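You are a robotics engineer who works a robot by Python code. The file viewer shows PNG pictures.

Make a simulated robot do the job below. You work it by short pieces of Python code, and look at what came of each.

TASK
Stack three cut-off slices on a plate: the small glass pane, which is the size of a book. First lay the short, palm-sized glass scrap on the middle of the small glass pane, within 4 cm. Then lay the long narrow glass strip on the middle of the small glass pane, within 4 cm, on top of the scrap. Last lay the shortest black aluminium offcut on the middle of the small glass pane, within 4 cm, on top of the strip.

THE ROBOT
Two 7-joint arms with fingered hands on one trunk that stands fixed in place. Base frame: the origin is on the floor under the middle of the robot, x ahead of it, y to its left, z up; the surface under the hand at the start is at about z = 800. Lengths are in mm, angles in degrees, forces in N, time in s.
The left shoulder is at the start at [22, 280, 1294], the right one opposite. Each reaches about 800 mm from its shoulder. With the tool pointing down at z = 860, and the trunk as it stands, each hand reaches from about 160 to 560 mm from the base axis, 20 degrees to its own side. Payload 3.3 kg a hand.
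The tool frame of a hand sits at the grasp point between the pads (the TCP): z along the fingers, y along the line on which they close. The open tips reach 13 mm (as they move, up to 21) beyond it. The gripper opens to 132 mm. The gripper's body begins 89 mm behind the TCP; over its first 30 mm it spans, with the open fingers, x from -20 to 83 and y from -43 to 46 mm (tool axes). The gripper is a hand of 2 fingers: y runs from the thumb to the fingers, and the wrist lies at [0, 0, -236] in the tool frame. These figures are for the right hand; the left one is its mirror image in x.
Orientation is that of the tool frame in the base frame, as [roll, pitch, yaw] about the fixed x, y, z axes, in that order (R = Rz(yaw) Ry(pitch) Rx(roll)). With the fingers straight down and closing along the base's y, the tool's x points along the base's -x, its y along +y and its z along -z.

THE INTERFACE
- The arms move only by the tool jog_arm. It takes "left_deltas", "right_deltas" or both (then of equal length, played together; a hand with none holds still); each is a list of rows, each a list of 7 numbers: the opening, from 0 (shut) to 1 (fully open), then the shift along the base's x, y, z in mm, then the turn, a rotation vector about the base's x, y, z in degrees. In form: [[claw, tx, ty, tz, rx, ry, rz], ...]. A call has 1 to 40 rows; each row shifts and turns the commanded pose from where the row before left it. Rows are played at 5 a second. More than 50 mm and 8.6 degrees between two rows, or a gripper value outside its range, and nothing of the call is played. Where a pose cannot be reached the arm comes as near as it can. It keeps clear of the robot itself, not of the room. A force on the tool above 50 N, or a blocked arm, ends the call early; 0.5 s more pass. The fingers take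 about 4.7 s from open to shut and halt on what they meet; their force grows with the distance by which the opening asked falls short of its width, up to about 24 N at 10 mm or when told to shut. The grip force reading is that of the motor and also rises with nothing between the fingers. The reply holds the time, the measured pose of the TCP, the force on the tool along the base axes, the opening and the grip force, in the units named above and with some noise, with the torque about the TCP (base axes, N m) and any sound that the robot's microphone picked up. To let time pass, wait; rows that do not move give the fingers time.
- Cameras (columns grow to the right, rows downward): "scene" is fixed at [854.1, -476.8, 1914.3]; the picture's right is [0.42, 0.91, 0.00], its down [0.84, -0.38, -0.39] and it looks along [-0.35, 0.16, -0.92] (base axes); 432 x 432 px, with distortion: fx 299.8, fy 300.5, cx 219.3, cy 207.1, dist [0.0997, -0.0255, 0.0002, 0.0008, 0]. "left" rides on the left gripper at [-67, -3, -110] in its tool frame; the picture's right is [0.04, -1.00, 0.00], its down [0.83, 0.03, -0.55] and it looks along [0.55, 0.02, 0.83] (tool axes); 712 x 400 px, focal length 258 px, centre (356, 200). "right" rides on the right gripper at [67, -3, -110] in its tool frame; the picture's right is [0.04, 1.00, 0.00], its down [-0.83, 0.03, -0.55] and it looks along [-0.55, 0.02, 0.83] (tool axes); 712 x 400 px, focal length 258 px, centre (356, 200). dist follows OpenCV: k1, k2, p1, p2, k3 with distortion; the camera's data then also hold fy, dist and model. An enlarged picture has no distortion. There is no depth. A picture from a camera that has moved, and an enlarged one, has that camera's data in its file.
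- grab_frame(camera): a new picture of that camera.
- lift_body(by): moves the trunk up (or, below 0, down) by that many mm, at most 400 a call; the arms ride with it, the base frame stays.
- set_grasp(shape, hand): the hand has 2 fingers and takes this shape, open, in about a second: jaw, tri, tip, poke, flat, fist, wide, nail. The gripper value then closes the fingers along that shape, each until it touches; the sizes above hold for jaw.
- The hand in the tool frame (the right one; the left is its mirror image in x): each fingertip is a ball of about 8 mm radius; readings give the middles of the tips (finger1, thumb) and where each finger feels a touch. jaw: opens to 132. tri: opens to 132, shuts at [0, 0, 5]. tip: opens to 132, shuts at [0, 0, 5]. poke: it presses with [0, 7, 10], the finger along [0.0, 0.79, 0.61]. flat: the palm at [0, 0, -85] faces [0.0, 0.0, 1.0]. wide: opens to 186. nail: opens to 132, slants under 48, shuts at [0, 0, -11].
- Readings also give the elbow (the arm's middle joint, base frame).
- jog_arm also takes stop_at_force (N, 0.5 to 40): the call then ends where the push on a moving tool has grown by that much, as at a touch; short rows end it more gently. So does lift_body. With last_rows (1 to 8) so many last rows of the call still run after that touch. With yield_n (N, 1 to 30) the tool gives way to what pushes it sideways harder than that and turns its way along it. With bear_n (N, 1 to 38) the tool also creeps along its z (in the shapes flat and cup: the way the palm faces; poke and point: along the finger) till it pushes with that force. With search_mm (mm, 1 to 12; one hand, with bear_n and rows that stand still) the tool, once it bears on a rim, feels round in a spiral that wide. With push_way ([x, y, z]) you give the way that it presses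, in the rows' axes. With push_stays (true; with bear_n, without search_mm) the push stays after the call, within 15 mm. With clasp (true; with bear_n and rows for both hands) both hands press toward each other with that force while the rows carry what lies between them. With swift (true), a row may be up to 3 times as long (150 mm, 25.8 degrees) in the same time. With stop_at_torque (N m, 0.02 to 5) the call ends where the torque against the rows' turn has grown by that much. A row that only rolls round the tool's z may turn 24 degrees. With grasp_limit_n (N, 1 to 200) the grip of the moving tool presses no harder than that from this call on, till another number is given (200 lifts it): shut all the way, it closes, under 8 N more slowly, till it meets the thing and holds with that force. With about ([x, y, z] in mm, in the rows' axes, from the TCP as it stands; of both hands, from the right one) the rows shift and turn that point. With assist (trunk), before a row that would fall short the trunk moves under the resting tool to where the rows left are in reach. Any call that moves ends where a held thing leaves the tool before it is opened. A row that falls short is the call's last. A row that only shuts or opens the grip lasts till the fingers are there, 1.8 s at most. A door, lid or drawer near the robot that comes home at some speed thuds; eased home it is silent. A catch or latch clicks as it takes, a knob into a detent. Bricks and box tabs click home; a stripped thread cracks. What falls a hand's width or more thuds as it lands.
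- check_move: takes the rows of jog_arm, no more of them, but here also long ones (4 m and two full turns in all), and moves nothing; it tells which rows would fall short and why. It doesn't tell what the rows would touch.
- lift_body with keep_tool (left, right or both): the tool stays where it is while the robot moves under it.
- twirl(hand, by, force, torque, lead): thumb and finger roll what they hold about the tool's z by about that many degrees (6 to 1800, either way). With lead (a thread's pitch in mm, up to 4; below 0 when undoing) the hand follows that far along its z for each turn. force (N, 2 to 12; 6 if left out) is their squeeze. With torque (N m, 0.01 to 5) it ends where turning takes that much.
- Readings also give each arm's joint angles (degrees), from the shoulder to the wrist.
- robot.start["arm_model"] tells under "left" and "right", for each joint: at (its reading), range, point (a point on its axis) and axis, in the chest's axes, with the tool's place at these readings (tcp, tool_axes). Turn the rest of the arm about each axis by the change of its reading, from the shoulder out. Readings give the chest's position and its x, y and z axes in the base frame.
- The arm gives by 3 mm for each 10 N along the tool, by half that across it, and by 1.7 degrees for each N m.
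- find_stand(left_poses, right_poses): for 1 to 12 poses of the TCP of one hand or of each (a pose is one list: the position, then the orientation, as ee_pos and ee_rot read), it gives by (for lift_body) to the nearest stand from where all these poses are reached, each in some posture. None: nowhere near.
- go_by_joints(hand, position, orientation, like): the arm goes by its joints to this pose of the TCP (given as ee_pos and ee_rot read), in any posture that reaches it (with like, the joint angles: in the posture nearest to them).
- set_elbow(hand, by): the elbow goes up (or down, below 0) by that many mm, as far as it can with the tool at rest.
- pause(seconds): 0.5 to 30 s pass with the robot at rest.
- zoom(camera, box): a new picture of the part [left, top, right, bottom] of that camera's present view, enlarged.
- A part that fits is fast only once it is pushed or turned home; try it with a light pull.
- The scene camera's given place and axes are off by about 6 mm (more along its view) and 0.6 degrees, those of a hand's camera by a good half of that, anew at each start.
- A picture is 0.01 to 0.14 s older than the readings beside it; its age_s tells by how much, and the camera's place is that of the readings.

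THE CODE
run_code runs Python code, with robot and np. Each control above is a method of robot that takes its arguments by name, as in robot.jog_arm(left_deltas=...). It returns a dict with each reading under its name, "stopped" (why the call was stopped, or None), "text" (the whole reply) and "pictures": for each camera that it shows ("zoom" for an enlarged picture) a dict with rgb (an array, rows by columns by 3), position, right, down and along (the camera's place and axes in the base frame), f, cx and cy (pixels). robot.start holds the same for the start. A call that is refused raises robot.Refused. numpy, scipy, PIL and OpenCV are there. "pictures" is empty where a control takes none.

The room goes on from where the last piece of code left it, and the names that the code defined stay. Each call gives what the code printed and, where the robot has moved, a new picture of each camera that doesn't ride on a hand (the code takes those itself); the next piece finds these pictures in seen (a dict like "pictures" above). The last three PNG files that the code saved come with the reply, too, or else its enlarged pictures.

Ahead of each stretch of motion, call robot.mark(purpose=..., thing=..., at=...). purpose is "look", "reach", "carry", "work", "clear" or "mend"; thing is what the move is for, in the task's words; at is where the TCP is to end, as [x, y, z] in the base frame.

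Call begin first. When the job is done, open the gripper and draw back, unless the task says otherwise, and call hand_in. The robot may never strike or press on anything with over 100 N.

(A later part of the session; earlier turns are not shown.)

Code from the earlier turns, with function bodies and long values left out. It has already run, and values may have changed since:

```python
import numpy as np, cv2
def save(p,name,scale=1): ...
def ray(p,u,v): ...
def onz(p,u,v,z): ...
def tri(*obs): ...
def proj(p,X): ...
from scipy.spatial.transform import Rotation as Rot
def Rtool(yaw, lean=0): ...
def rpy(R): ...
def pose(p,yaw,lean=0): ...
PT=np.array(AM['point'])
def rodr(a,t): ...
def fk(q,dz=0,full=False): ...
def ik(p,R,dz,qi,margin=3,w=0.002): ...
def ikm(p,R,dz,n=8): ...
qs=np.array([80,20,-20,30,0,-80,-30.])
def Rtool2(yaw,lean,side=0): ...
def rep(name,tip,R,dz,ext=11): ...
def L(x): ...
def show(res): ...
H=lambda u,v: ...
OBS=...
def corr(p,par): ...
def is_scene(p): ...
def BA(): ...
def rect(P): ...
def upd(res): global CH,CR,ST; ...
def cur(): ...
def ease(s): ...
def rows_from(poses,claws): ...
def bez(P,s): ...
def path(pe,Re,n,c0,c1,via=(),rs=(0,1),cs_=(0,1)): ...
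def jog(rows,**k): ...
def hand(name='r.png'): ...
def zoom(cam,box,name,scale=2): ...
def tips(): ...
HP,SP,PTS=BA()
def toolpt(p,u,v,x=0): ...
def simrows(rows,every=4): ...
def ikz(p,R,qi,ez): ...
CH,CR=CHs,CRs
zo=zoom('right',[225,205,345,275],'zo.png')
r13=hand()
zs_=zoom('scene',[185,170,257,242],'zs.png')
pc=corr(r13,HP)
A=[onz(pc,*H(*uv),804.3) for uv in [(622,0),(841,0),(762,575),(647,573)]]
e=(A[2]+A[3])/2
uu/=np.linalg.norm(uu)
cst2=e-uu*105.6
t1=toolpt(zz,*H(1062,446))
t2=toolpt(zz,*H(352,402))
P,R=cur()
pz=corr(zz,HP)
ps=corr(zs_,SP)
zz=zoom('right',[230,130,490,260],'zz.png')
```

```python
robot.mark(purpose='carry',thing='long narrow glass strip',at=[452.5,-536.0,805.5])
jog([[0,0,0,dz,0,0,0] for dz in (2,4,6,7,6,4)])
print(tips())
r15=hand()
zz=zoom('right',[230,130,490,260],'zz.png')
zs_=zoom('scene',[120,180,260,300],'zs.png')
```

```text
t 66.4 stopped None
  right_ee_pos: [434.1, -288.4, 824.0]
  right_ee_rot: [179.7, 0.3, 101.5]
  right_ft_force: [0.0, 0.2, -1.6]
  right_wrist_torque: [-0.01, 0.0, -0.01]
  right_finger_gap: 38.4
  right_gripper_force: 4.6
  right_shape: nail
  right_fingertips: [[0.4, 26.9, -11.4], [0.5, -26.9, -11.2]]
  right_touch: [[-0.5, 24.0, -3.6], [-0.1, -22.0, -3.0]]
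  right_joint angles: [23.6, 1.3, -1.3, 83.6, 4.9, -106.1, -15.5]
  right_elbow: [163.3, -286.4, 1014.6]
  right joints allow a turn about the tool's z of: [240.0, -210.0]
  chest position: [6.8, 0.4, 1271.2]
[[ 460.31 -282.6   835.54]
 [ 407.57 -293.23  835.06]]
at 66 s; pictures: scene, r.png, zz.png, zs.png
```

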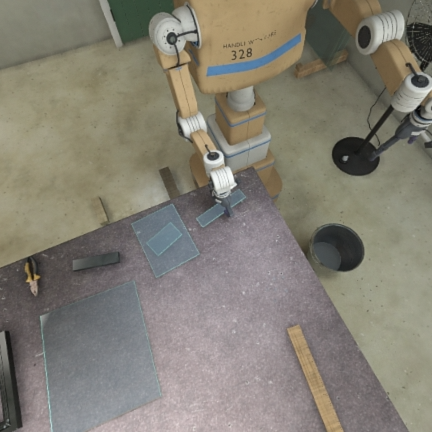

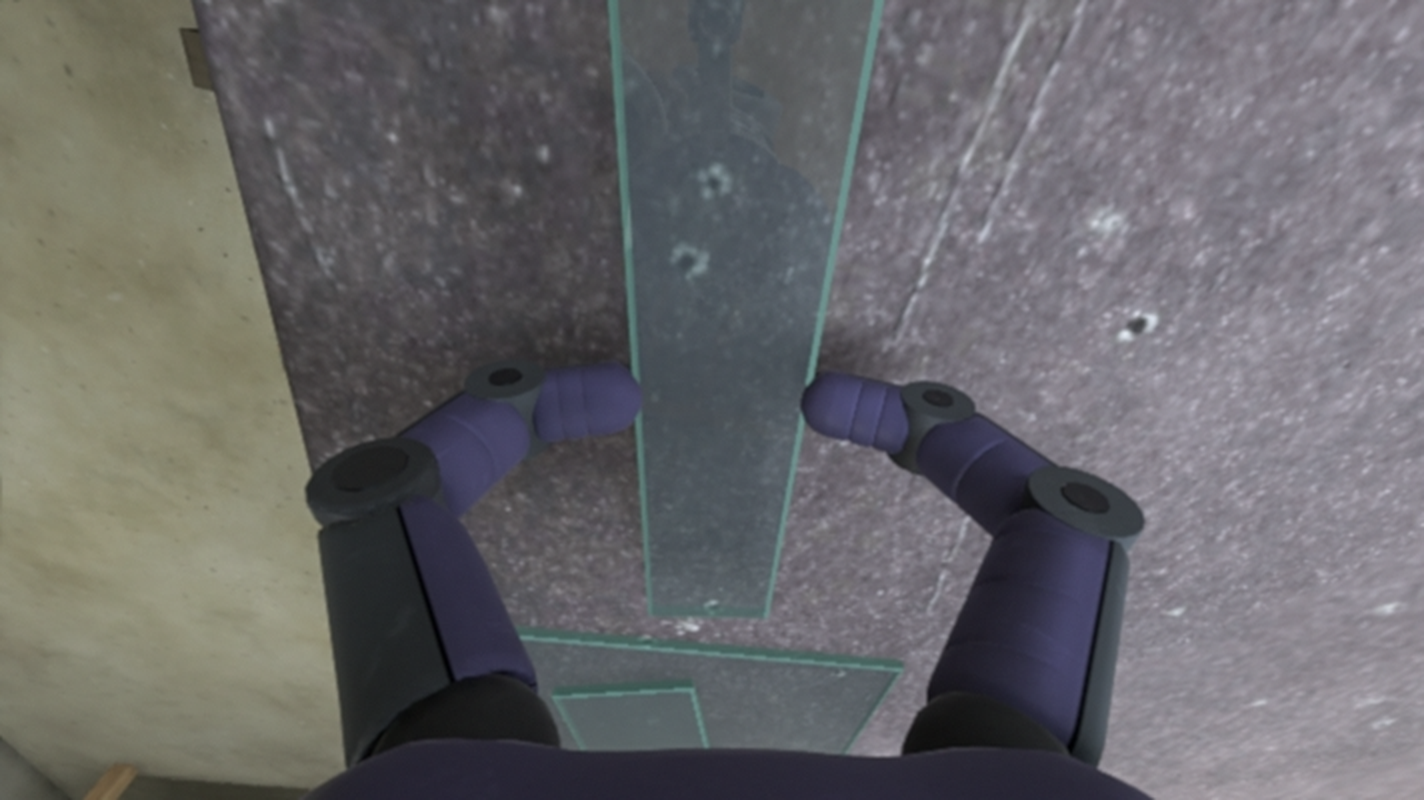

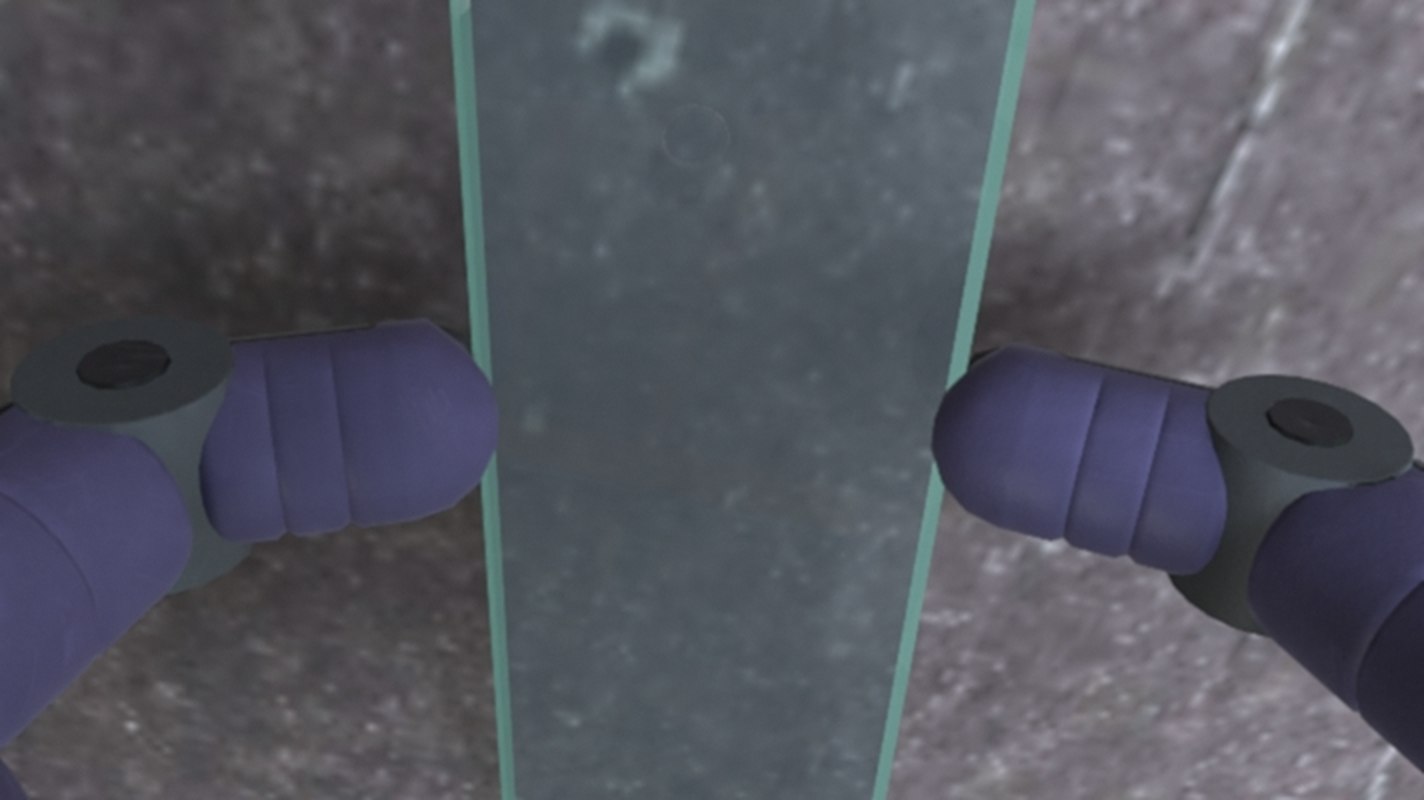

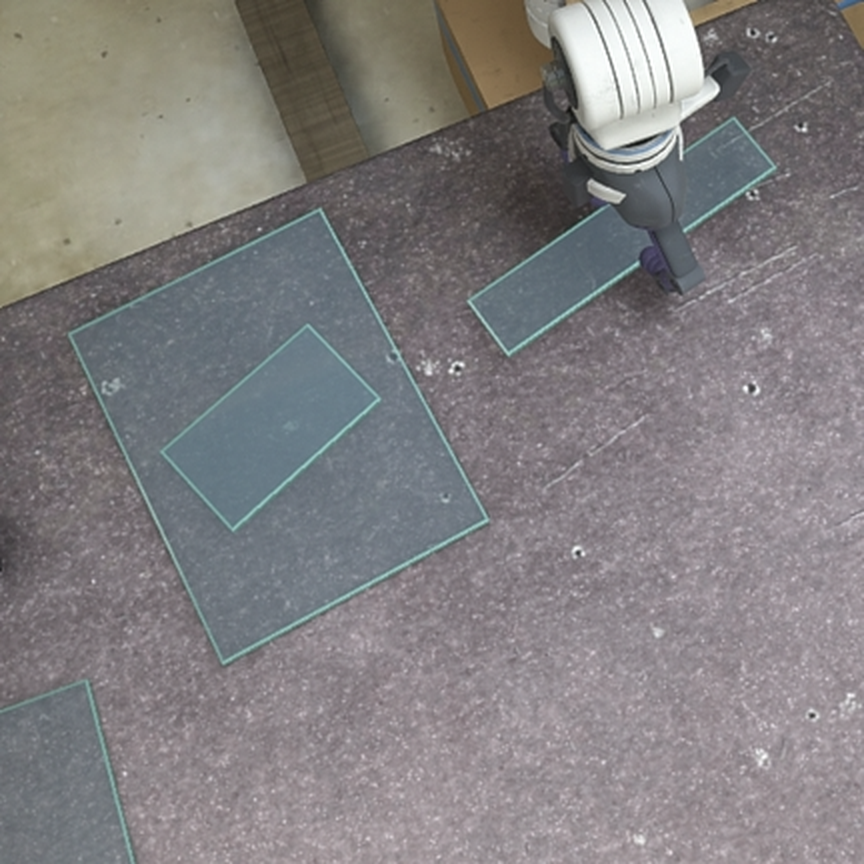

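```python
import time
ps=corr(zs_,SP)
csc=rect([onz(ps,*H(*uv),808.3) for uv in [(308,323),(381,399),(233,530),(161,452)]])
cpn=rect([onz(ps,*H(*uv),804.3) for uv in [(69,333),(321,208),(489,520),(224,663)]])
time.sleep(0.5)
zz=zoom('right',[230,130,490,260],'zz.png')
Rp2=Rtool2(-70,3.8)
P,R=cur()
pe2=np.array([csc[0]+1.3,csc[1]+1.0,822.])
rows=path(pe2,Rp2,15,0,0,via=[P+[3,-40,22],pe2+[0,25,22]],rs=(0,0.6))
print(robot.check_move(right_deltas=rows+[[0,0,0,-22,0,0,0]])['text'])
```

```text
centre [ 452.25 -537.99  808.3 ] len 119.4 wid 69.4 heading -69.8
centre [ 451.4  -536.28  804.3 ] len 237.2 wid 176.8 heading 4.9
every row is in reach
right fingertips at the last pose, as now bent (base frame): [[477.0, -527.0, 812.0], [425.0, -546.0, 813.0]]
at 66 s; pictures: scene, zz.png
```

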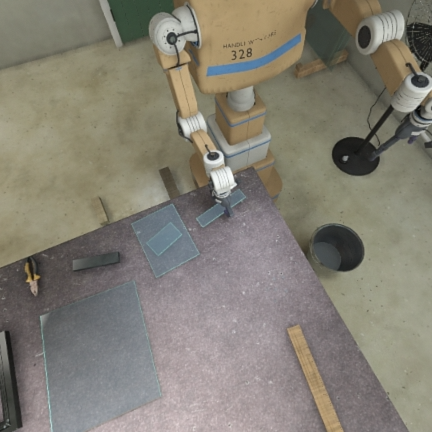

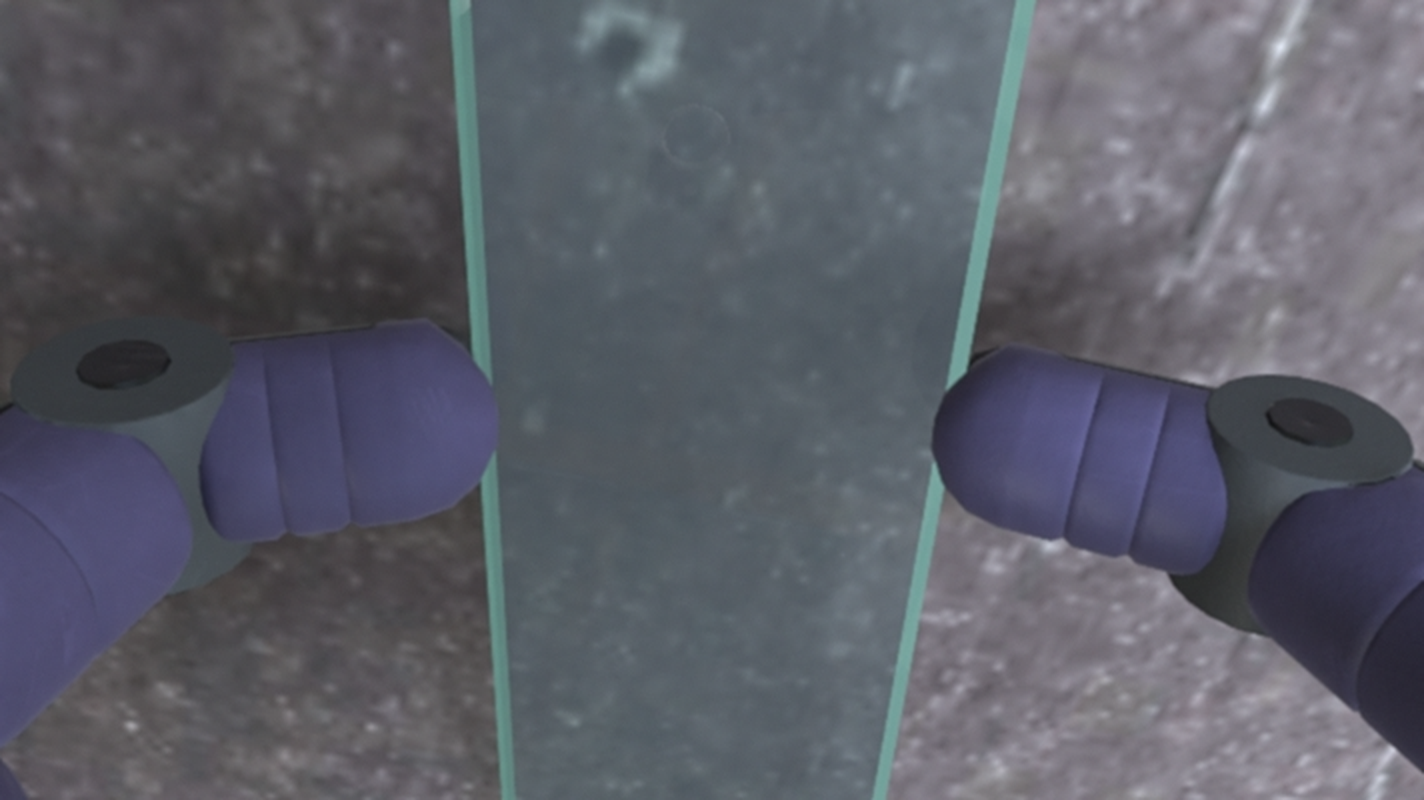

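```python
robot.mark(purpose='carry',thing='long narrow glass strip',at=L([pe2[0],pe2[1],805.5]))
jog(rows)
r16=hand()
zz=zoom('right',[230,130,490,260],'zz.png')
zs_=zoom('scene',[120,180,260,300],'zs.png')
```

```text
t 70.4 stopped None
  right_ee_pos: [452.1, -537.2, 825.2]
  right_ee_rot: [-179.8, 3.5, 110.1]
  right_ft_force: [-0.2, -0.9, -1.5]
  right_wrist_torque: [0.03, 0.04, -0.01]
  right_finger_gap: 37.7
  right_gripper_force: 4.9
  right_shape: nail
  right_fingertips: [[0.4, 26.9, -11.4], [-0.7, -26.2, -11.9]]
  right_touch: [[-0.3, 22.3, -2.4], [0.2, -21.9, -3.0]]
  right_joint angles: [37.7, 20.8, 21.8, 52.2, -6.7, -91.2, -42.9]
  right_elbow: [205.2, -395.1, 1075.3]
  right joints allow a turn about the tool's z of: [280.0, -180.0]
  chest position: [8.5, -1.9, 1271.0]
at 70 s; pictures: scene, r.png, zz.png, zs.png
```

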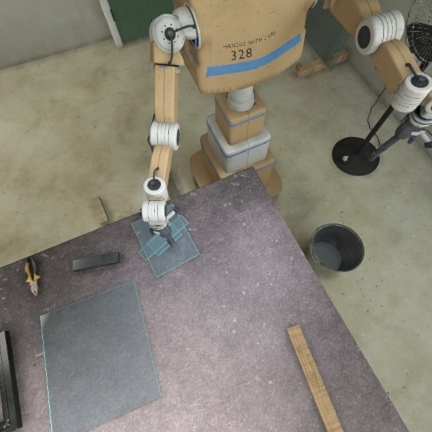

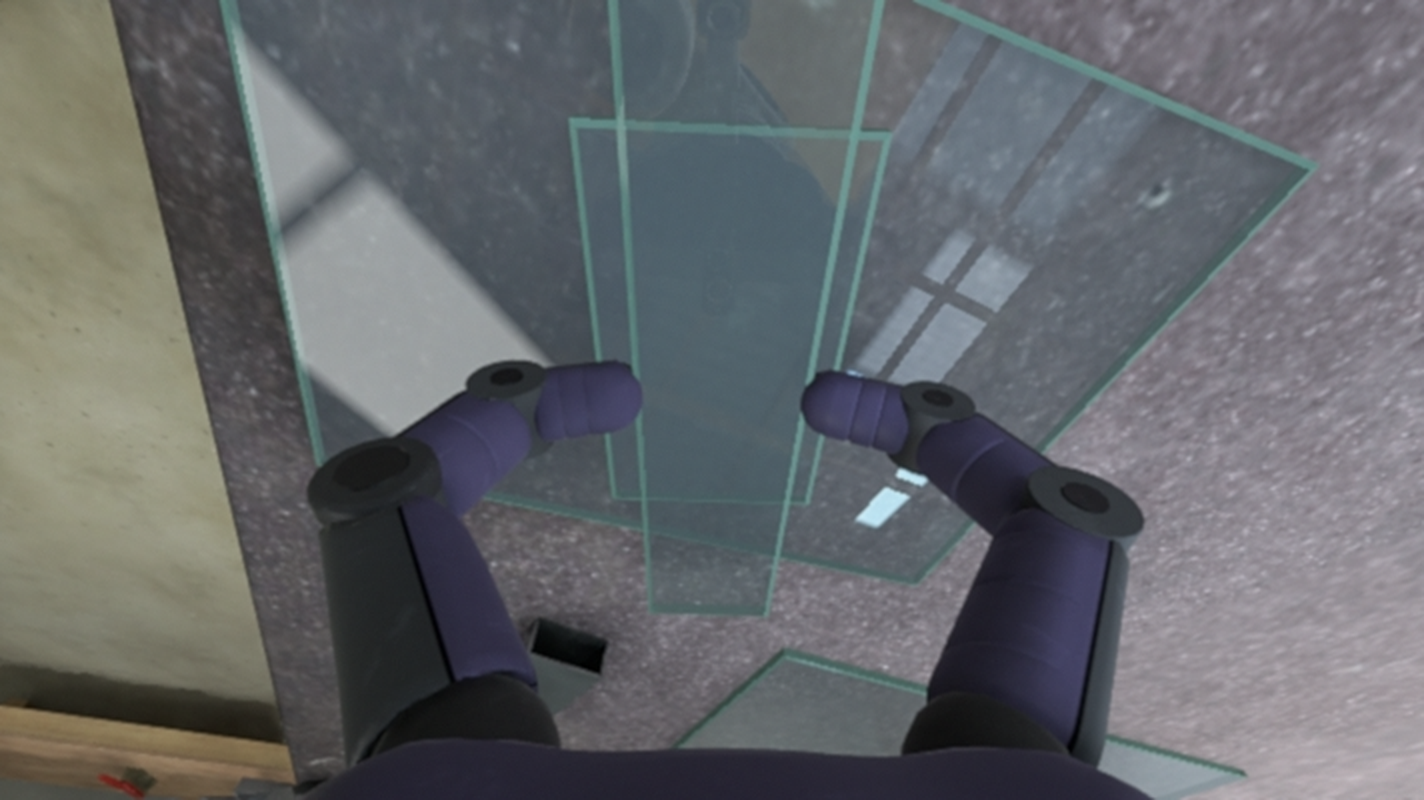

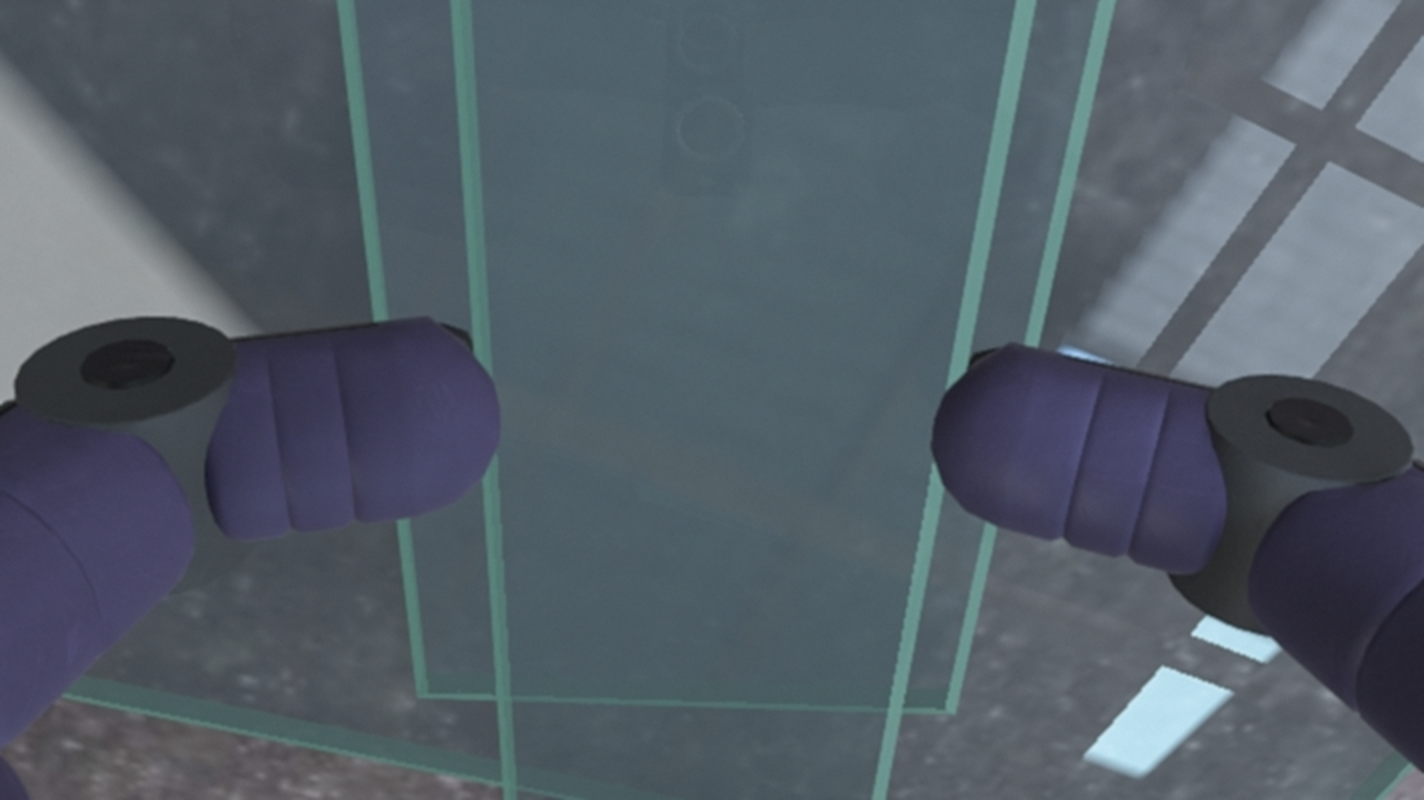

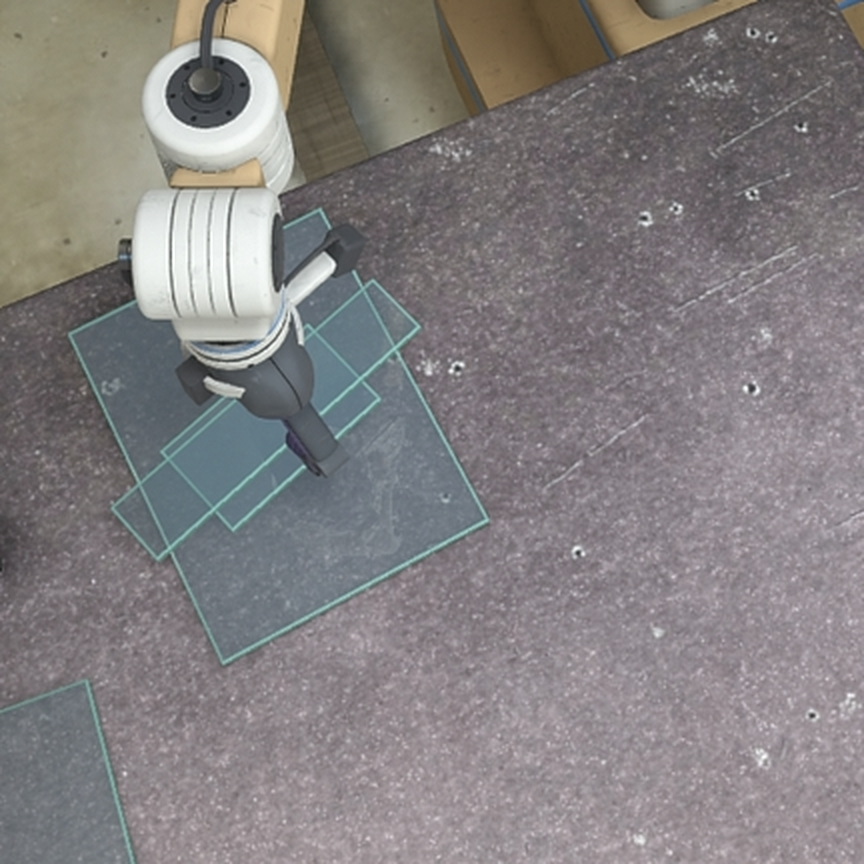

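```python
jog([[0,0.2,0,-4.5,0,0,0]]*3+[[0,0,0,-1.1,0,0,0]]*9,stop_at_force=2.5)
zz=zoom('right',[230,130,490,260],'zz.png')
```

```text
t 72.0 stopped stopped in row 5 (right hand): the force on the tool changed by as much as was asked; the commanded pose now lies on the row's line, as far along as the tool got
  right_ee_pos: [452.5, -536.0, 810.4]
  right_ee_rot: [-179.8, 3.5, 110.1]
  right_ft_force: [0.1, -0.1, -0.6]
  right_wrist_torque: [-0.02, -0.01, 0.03]
  right_finger_gap: 37.7
  right_gripper_force: 4.9
  right_shape: nail
  right_fingertips: [[0.4, 26.9, -11.4], [-0.7, -26.2, -11.9]]
  right_touch: [[0.4, 22.3, -2.7], [0.3, -22.1, -2.7]]
  right_joint angles: [38.0, 21.1, 21.3, 48.8, -6.5, -88.1, -42.9]
  right_elbow: [204.7, -395.3, 1074.9]
  right joints allow a turn about the tool's z of: [270.0, -180.0]
  chest position: [8.5, -2.0, 1271.0]
  stopped in row 5 (right hand): the force on the tool changed by as much as was asked; the commanded pose now lies on the row's line, as far along as the tool got
at 72 s; pictures: scene, zz.png
```

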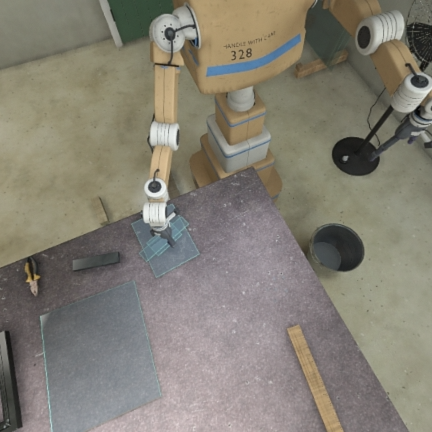

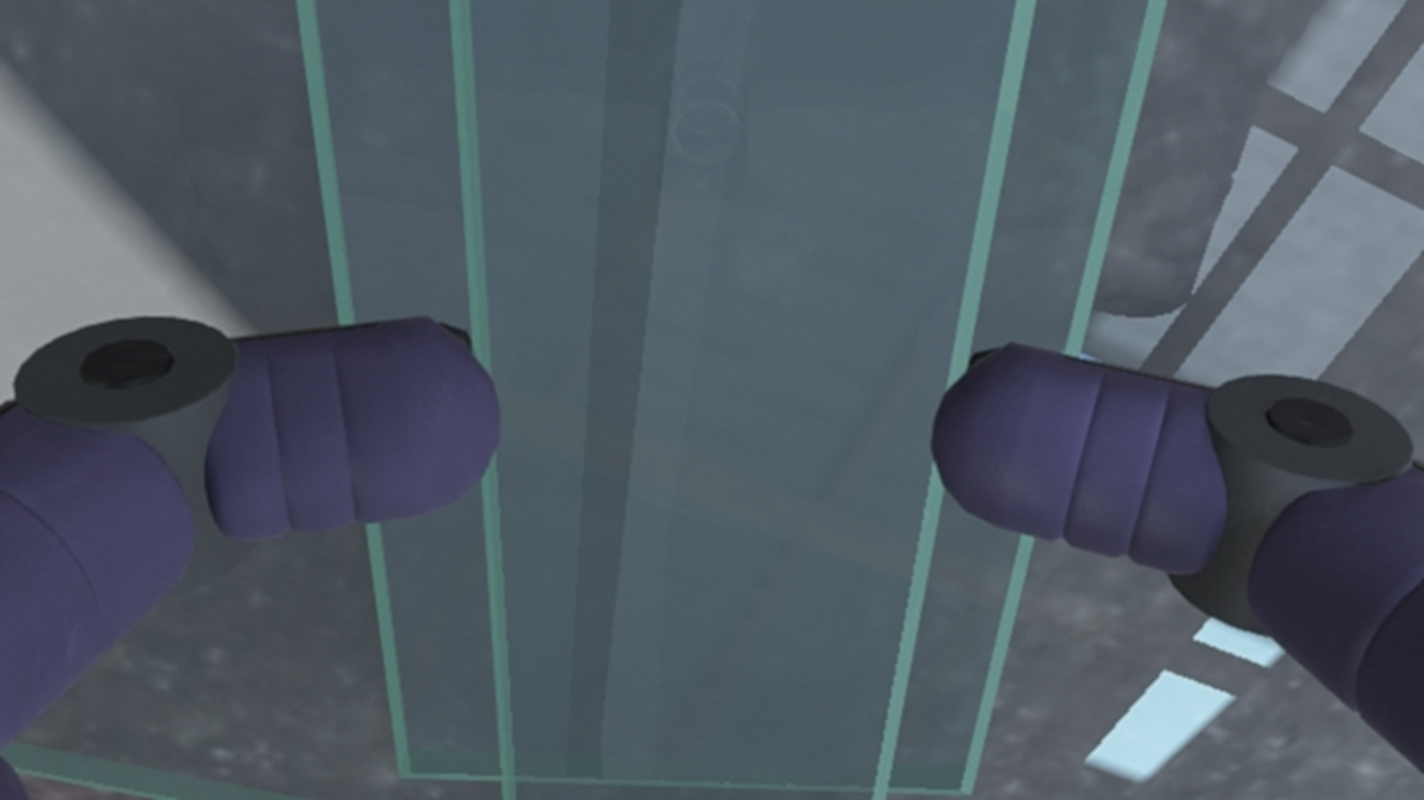

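```python
jog([[0,0,0,-0.7,0,0,0]]*5,stop_at_force=3)
robot.mark(purpose='clear',thing='long narrow glass strip',at=[452.5,-536.0,860.0])
jog([[0.35,0,0,0,0,0,0]])
zz=zoom('right',[230,130,490,260],'zz.png')
```

```text
t 73.2 stopped stopped in row 4 (right hand): the force on the tool changed by as much as was asked; the commanded pose now lies on the row's line, as far along as the tool got
  right_ee_pos: [453.9, -537.7, 810.7]
  right_ee_rot: [-179.8, 3.5, 110.1]
  right_ft_force: [-0.9, -0.4, -0.3]
  right_wrist_torque: [-0.01, 0.0, -0.01]
  right_finger_gap: 37.7
  right_gripper_force: 4.3
  right_shape: nail
  right_fingertips: [[0.4, 26.9, -11.4], [-0.7, -26.2, -11.9]]
  right_touch: [[-0.2, 23.2, -3.1], [0.2, -22.5, -2.9]]
  right_joint angles: [38.4, 21.3, 21.2, 48.1, -6.5, -87.8, -42.9]
  right_elbow: [207.6, -395.9, 1076.8]
  right joints allow a turn about the tool's z of: [270.0, -180.0]
  chest position: [8.5, -1.9, 1271.0]
  stopped in row 4 (right hand): the force on the tool changed by as much as was asked; the commanded pose now lies on the row's line, as far along as the tool got
t 74.1 stopped None
  right_ee_pos: [454.2, -537.2, 810.4]
  right_ee_rot: [-179.8, 3.5, 110.1]
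  right_ft_force: [0.4, 0.4, -0.4]
  right_mean force: [0.18, -0.07, -0.05]
  right_wrist_torque: [0.01, -0.02, 0.0]
  right_finger_gap: 48.0
  right_gripper_force: 0.1
  right_shape: nail
  right_fingertips: [[0.4, 30.5, -10.7], [-0.4, -31.5, -11.0]]
  right_joint angles: [38.5, 21.3, 21.1, 47.8, -6.5, -87.6, -42.9]
  right_elbow: [210.6, -392.8, 1077.4]
  right joints allow a turn about the tool's z of: [270.0, -180.0]
  chest position: [8.4, -1.8, 1271.0]
at 74 s; pictures: scene, zz.png
```

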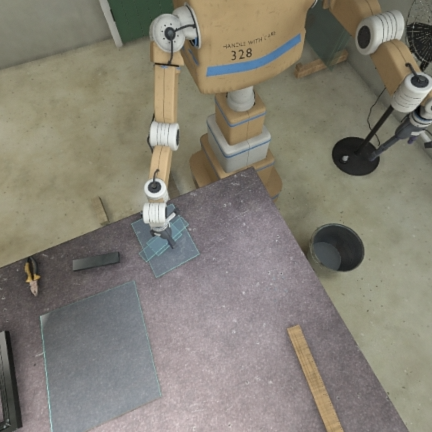

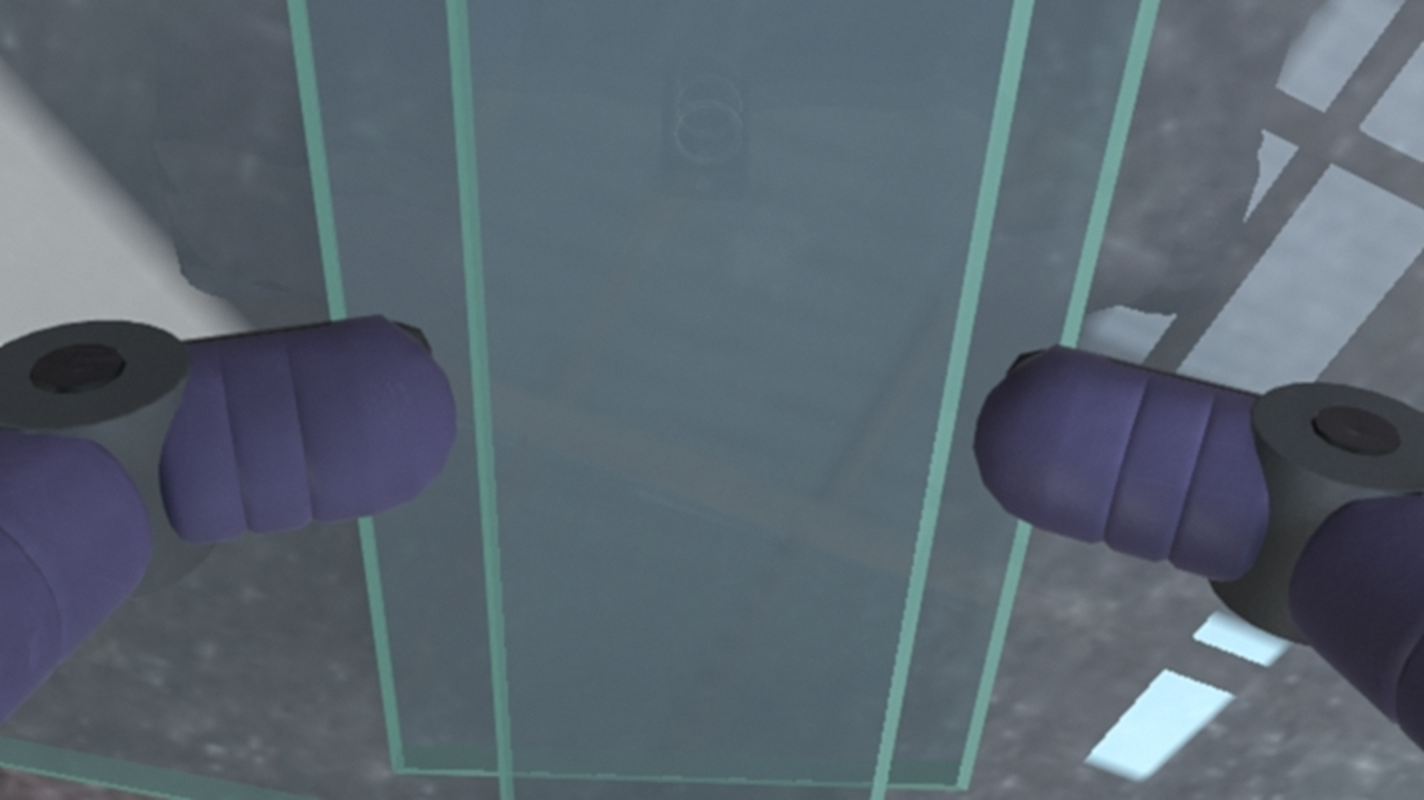

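```python
for k,uv in {'off_a':(253,694),'off_b':(713,214),'off_c':(1044,324),'off_d':(519,760),'off_b0':(744,64),'off_c0':(1064,181)}.items():
    OBS[k].append((zo,*H(*uv)))
HP2,SP2,PTS=BA()
for k in PTS:
    if k.startswith('off'): print(k,PTS[k])
co=rect([PTS['off_'+k] for k in 'bcda'])
CHs,CRs=CH.copy(),CR.copy()
def settrunk(dz):
    global CH,CR
    x=10.6+(25.7-10.6)*(-dz-90)/170;a=1.64+(5.9-1.64)*(-dz-90)/170
    CH=np.array([x,0,1292.8+dz]);CR=Rot.from_euler('y',a,degrees=True).as_matrix()
ho=-103.4;uo=np.array([np.cos(np.radians(ho)),np.sin(np.radians(ho)),0])
def edgeclear(pts):
    m=1e9
    for a,b in ((pts[1],pts[3]),(pts[3],pts[4])):
        for s in np.linspace(0,1,15):
            p=a+(b-a)*s;m=min(m,np.hypot(max(0,294-p[0]),p[2]-800))
    return m
for dz in (-200,-230,-260):
  settrunk(dz);sh=CH+CR@PT[1]
  for lean,dev,side,off in ((35,6,4,20),(38,6,4,20),(40,5,4,20),(40,0,4,30),(40,8,5,15),(42,6,5,20)):
    R=Rtool2(ho+dev,lean,side);tp=np.r_[co[:2],813]-off*uo;p=tp-5*R[:,2]
    q,e=ik(p,R,0,qs,margin=0.5)
    Rz=Rot.from_euler('z',-70-ho,degrees=True).as_matrix()
    p2=np.array([453,-538,813+12+15])+Rz@(p-np.r_[co[:2],813]);R2=Rz@R
    q2,e2=ik(p2,R2,0,np.array([35,25,5,100,0,-105,-40.]),margin=0.5)
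    print(dz,(lean,dev,side,off),'d %.0f'%np.linalg.norm(p-236*R[:,2]-sh),np.round(q),round(e,1),'| place',np.round(q2),round(e2,1),'clear %.0f'%edgeclear(fk(q2,0,True)[2]))
CH,CR=CHs,CRs
```

```text
cost 48.56844653648144 177 hand [-3.49  0.66 -5.35  0.17 -0.02  0.03] scene [-1.62 -1.62  0.79  0.14 -0.63 -0.25]
off_a [ 393.88 -866.39  817.54]
off_b [ 430.93 -710.28  818.39]
off_c [ 467.69 -719.42  817.9 ]
off_d [ 430.77 -876.29  817.1 ]
off_b0 [ 430.63 -710.95  799.77]
off_c0 [ 468.15 -719.92  799.53]
centre [ 430.82 -793.09  817.73] len 160.8 wid 38.0 heading -103.3
-200 (35, 6, 4, 20) d 545 [ 57.  44.  -5.  40.   8. -82. -30.] 0.0 | place [  27.   29.    3.  111.   -0. -114.  -34.] 0.0 clear 136
-200 (38, 6, 4, 20) d 541 [ 54.  44.  -7.  43.   9. -82. -28.] 0.0 | place [  26.   31.    1.  113.   -1. -112.  -30.] 0.0 clear 140
-200 (40, 5, 4, 20) d 541 [ 54.  44. -10.  43.  11. -82. -27.] 0.0 | place [  25.   33.   -2.  113.   -2. -112.  -26.] 0.0 clear 142
-200 (40, 0, 4, 30) d 548 [ 60.  42. -16.  36.  14. -83. -23.] 0.0 | place [  27.   35.   -8.  112.   -0. -114.  -19.] 3.9 clear 142
-200 (40, 8, 5, 15) d 534 [ 50.  45.  -5.  47.  13. -81. -32.] 0.0 | place [  23.   32.    2.  114.   -1. -109.  -31.] 0.0 clear 142
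-200 (42, 6, 5, 20) d 534 [ 51.  45. -10.  47.  14. -82. -28.] 0.0 | place [  23.   35.   -3.  115.   -2. -110.  -24.] 0.0 clear 144
-230 (35, 6, 4, 20) d 539 [ 59.  45.  -5.  44.  14. -86. -36.] 0.0 | place [  29.   30.    5.  114.   -0. -114.  -37.] 13.0 clear 117
-230 (38, 6, 4, 20) d 535 [ 56.  46.  -7.  47.  13. -87. -33.] 0.0 | place [  28.   32.    2.  115.   -0. -114.  -34.] 8.3 clear 120
-230 (40, 5, 4, 20) d 534 [ 56.  46. -10.  47.  15. -86. -32.] 0.0 | place [  28.   34.   -1.  116.   -0. -114.  -30.] 6.8 clear 123
-230 (40, 0, 4, 30) d 541 [ 61.  44. -16.  42.  17. -88. -27.] 0.0 | place [  28.   36.   -5.  116.   -0. -114.  -22.] 18.4 clear 123
-230 (40, 8, 5, 15) d 528 [ 52.  46.  -5.  52.  14. -85. -34.] 0.0 | place [  28.   32.    3.  116.   -2. -114.  -34.] 0.0 clear 121
-230 (42, 6, 5, 20) d 527 [ 53.  46. -10.  51.  16. -86. -31.] 0.0 | place [  28.   35.   -2.  117.   -0. -114.  -28.] 1.0 clear 126
-260 (35, 6, 4, 20) d 535 [ 61.  47.  -5.  47.   8. -91. -33.] 0.0 | place [  31.   30.    7.  117.   -0. -114.  -40.] 27.9 clear 98
-260 (38, 6, 4, 20) d 530 [ 59.  48.  -7.  51.   8. -91. -30.] 0.0 | place [  30.   32.    4.  118.   -0. -114.  -36.] 22.9 clear 102
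-260 (40, 5, 4, 20) d 529 [ 58.  48. -10.  51.   9. -91. -29.] 0.0 | place [  30.   34.    2.  118.   -0. -114.  -33.] 21.1 clear 104
-260 (40, 0, 4, 30) d 536 [ 63.  46. -17.  46.  14. -92. -27.] 0.0 | place [  29.   36.   -2.  119.   -0. -114.  -25.] 32.5 clear 105
-260 (40, 8, 5, 15) d 523 [ 55.  48.  -5.  55.  11. -90. -34.] 0.0 | place [  30.   32.    5.  119.   -0. -114.  -38.] 13.4 clear 103
-260 (42, 6, 5, 20) d 522 [ 55.  48. -10.  55.  10. -91. -28.] 0.0 | place [  29.   35.    1.  120.   -0. -114.  -32.] 15.0 clear 107
at 74 s; pictures: none, as the robot has not moved
```

```python
Ro=Rtool2(ho+8,40,5)
tpo=np.r_[co[:2],813]-8*uo;po=tpo-5*Ro[:,2];print(po,Ro[:,2])
P,R=cur()
half=np.array([442,-690,880.])
rows=path(half,Ro,14,0.35,0.35,via=[P+[0,0,60],P+[0,-30,80]],rs=(0.2,1))
ck=robot.check_move(right_deltas=rows)['text'];print(ck)
if ck.startswith('every'):
    robot.mark(purpose='clear',thing='long narrow glass strip',at=L(half))
    jog(rows,grasp_limit_n=15)
    robot.mark(purpose='reach',thing='shortest black aluminium offcut',at=L(po))
    upd(robot.set_grasp(shape='jaw',hand='right'))
    res=upd(robot.lift_body(by=-165,keep_tool='right'));show(res)
r17=hand()
zs_=zoom('scene',[60,160,220,320],'zs.png')
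```

```text
[ 432.64 -782.08  816.82] [ 0.01 -0.65 -0.76]
every row is in reach
right fingertips at the last pose, as now bent (base frame): [[471.0, -686.0, 892.0], [409.0, -680.0, 886.0]]
t 77.4 stopped None
  right_ee_pos: [440.7, -690.6, 880.9]
  right_ee_rot: [173.8, 39.8, 80.3]
  right_ft_force: [0.7, -1.5, -0.5]
  right_wrist_torque: [0.03, 0.01, 0.02]
  right_finger_gap: 44.0
  right_gripper_force: 0.1
  right_shape: nail
  right_fingertips: [[0.4, 30.5, -10.7], [-0.5, -30.8, -11.6]]
  right_joint angles: [35.9, 36.7, -13.6, 51.7, 11.2, -78.8, -11.8]
  right_elbow: [183.1, -446.7, 1091.6]
  right joints allow a turn about the tool's z of: [350.0, -280.0]
  chest position: [8.3, -2.1, 1271.0]
t 81.3 stopped None
  right_ee_pos: [440.5, -688.9, 881.0]
  right_ee_rot: [173.3, 39.8, 80.2]
  right_ft_force: [-0.6, 0.2, -0.7]
  right_wrist_torque: [0.02, -0.02, 0.0]
  right_finger_gap: 131.3
  right_gripper_force: 0.1
  right_shape: jaw
  right_fingertips: [[-0.1, 75.4, 5.3], [0.0, -74.3, 4.4]]
  right_joint angles: [43.9, 46.0, -9.3, 75.7, 11.2, -105.0, -23.0]
  right_elbow: [185.1, -485.5, 968.8]
  chest position: [16.9, -0.7, 1105.3]
at 81 s; pictures: scene, r.png, zs.png
```

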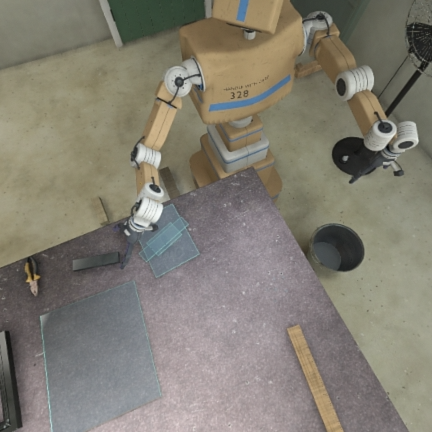

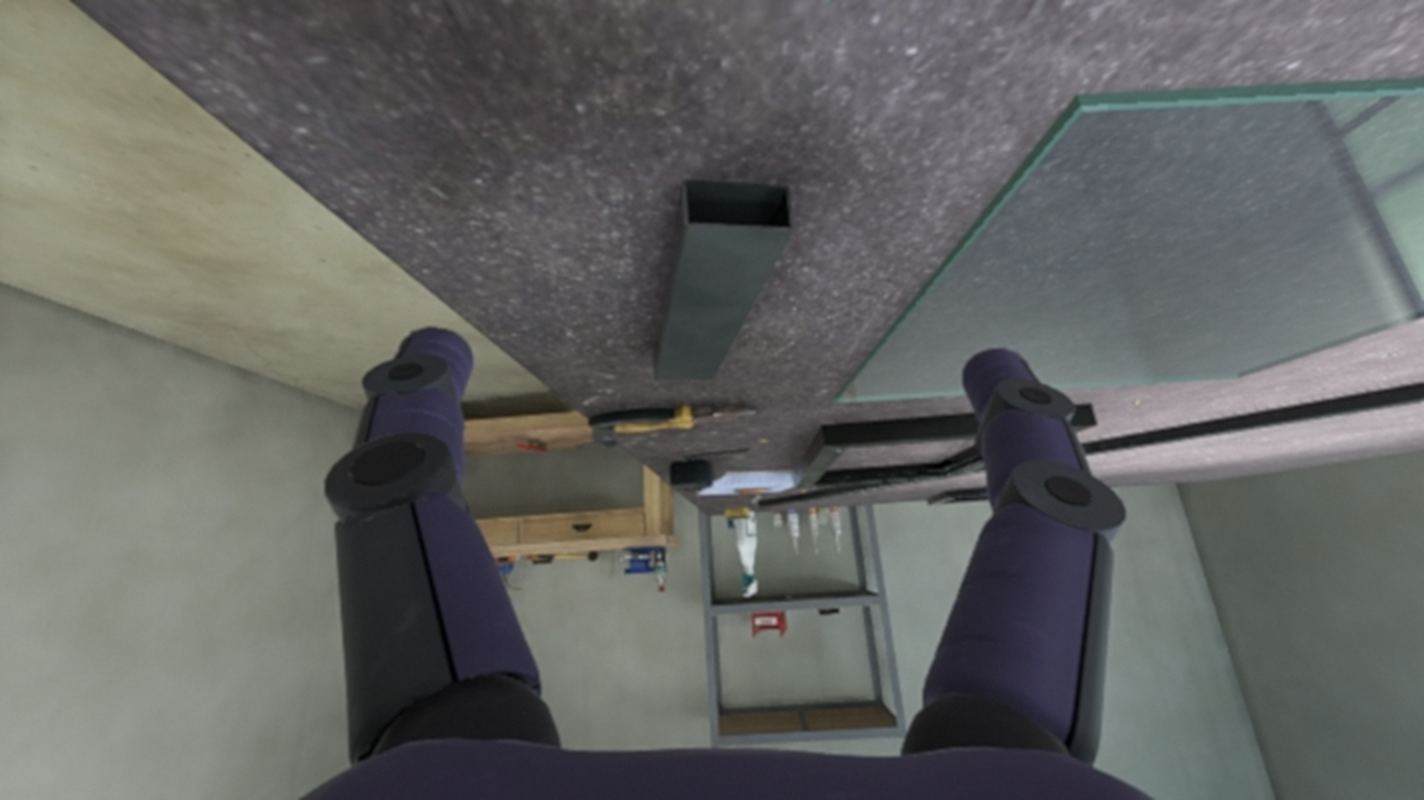

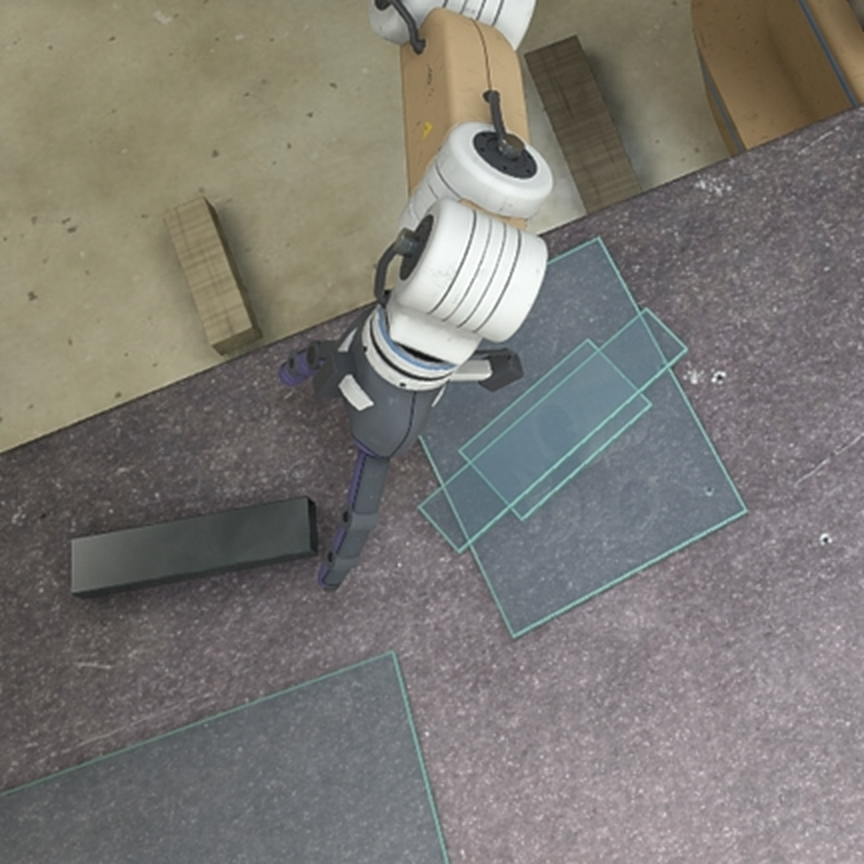

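```python
pc=corr(r17,HP)
c2=rect([onz(pc,*H(*uv),818) for uv in [(686,224),(792,228),(714,379),(655,379)]])
ps=corr(zs_,SP)
cstk=rect([onz(ps,*H(*uv),812.3) for uv in [(646,308),(687,350),(459,552),(418,508)]])
Ro=Rtool2(ho+7,40,4)
cc=(co+c2)/2
tpo=np.r_[cc[:2],813]-6*uo;po=tpo-5*Ro[:,2];print(po)
P,R=cur()
tgt=po+[0,0,6]
rows=path(tgt,Ro,16,0.8,0.39,via=[tgt+[1,12,45]],cs_=(0,0.6))
ck=robot.check_move(right_deltas=rows+[[0.39,0,0,-10,0,0,0]])['text'];print(ck)
if ck.startswith('every') and np.linalg.norm((c2-co)[:2])<6:
    robot.mark(purpose='reach',thing='shortest black aluminium offcut',at=L(po))
    jog(rows)
    print(tips())
r18=hand()
zs2_=zoom('scene',[60,215,140,295],'zs.png')
```

```text
centre [ 430.3  -788.87  818.  ] len 157.6 wid 37.1 heading -103.4
centre [ 453.27 -538.19  812.3 ] len 209.2 wid 44.2 heading -69.7
[ 432.04 -781.92  816.82]
every row is in reach
right fingertips at the last pose, as now bent (base frame): [[505.0, -794.0, 814.0], [357.0, -777.0, 804.0]]
t 84.7 stopped None
  right_ee_pos: [432.0, -782.7, 821.9]
  right_ee_rot: [175.2, 39.7, 80.8]
  right_ft_force: [-0.7, -0.3, -0.2]
  right_wrist_torque: [0.02, 0.0, 0.0]
  right_finger_gap: 51.8
  right_gripper_force: 0.1
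  right_shape: jaw
  right_fingertips: [[0.1, 34.0, 4.1], [-0.1, -34.7, 4.8]]
  right_joint angles: [51.4, 45.7, -7.0, 44.1, 6.4, -80.0, -25.6]
  right_elbow: [204.6, -485.5, 986.9]
  right joints allow a turn about the tool's z of: [240.0, -200.0]
  chest position: [17.0, -1.0, 1105.3]
[[ 465.67 -788.88  820.88]
 [ 397.47 -782.16  816.05]]
at 85 s; pictures: scene, r.png, zs.png
```

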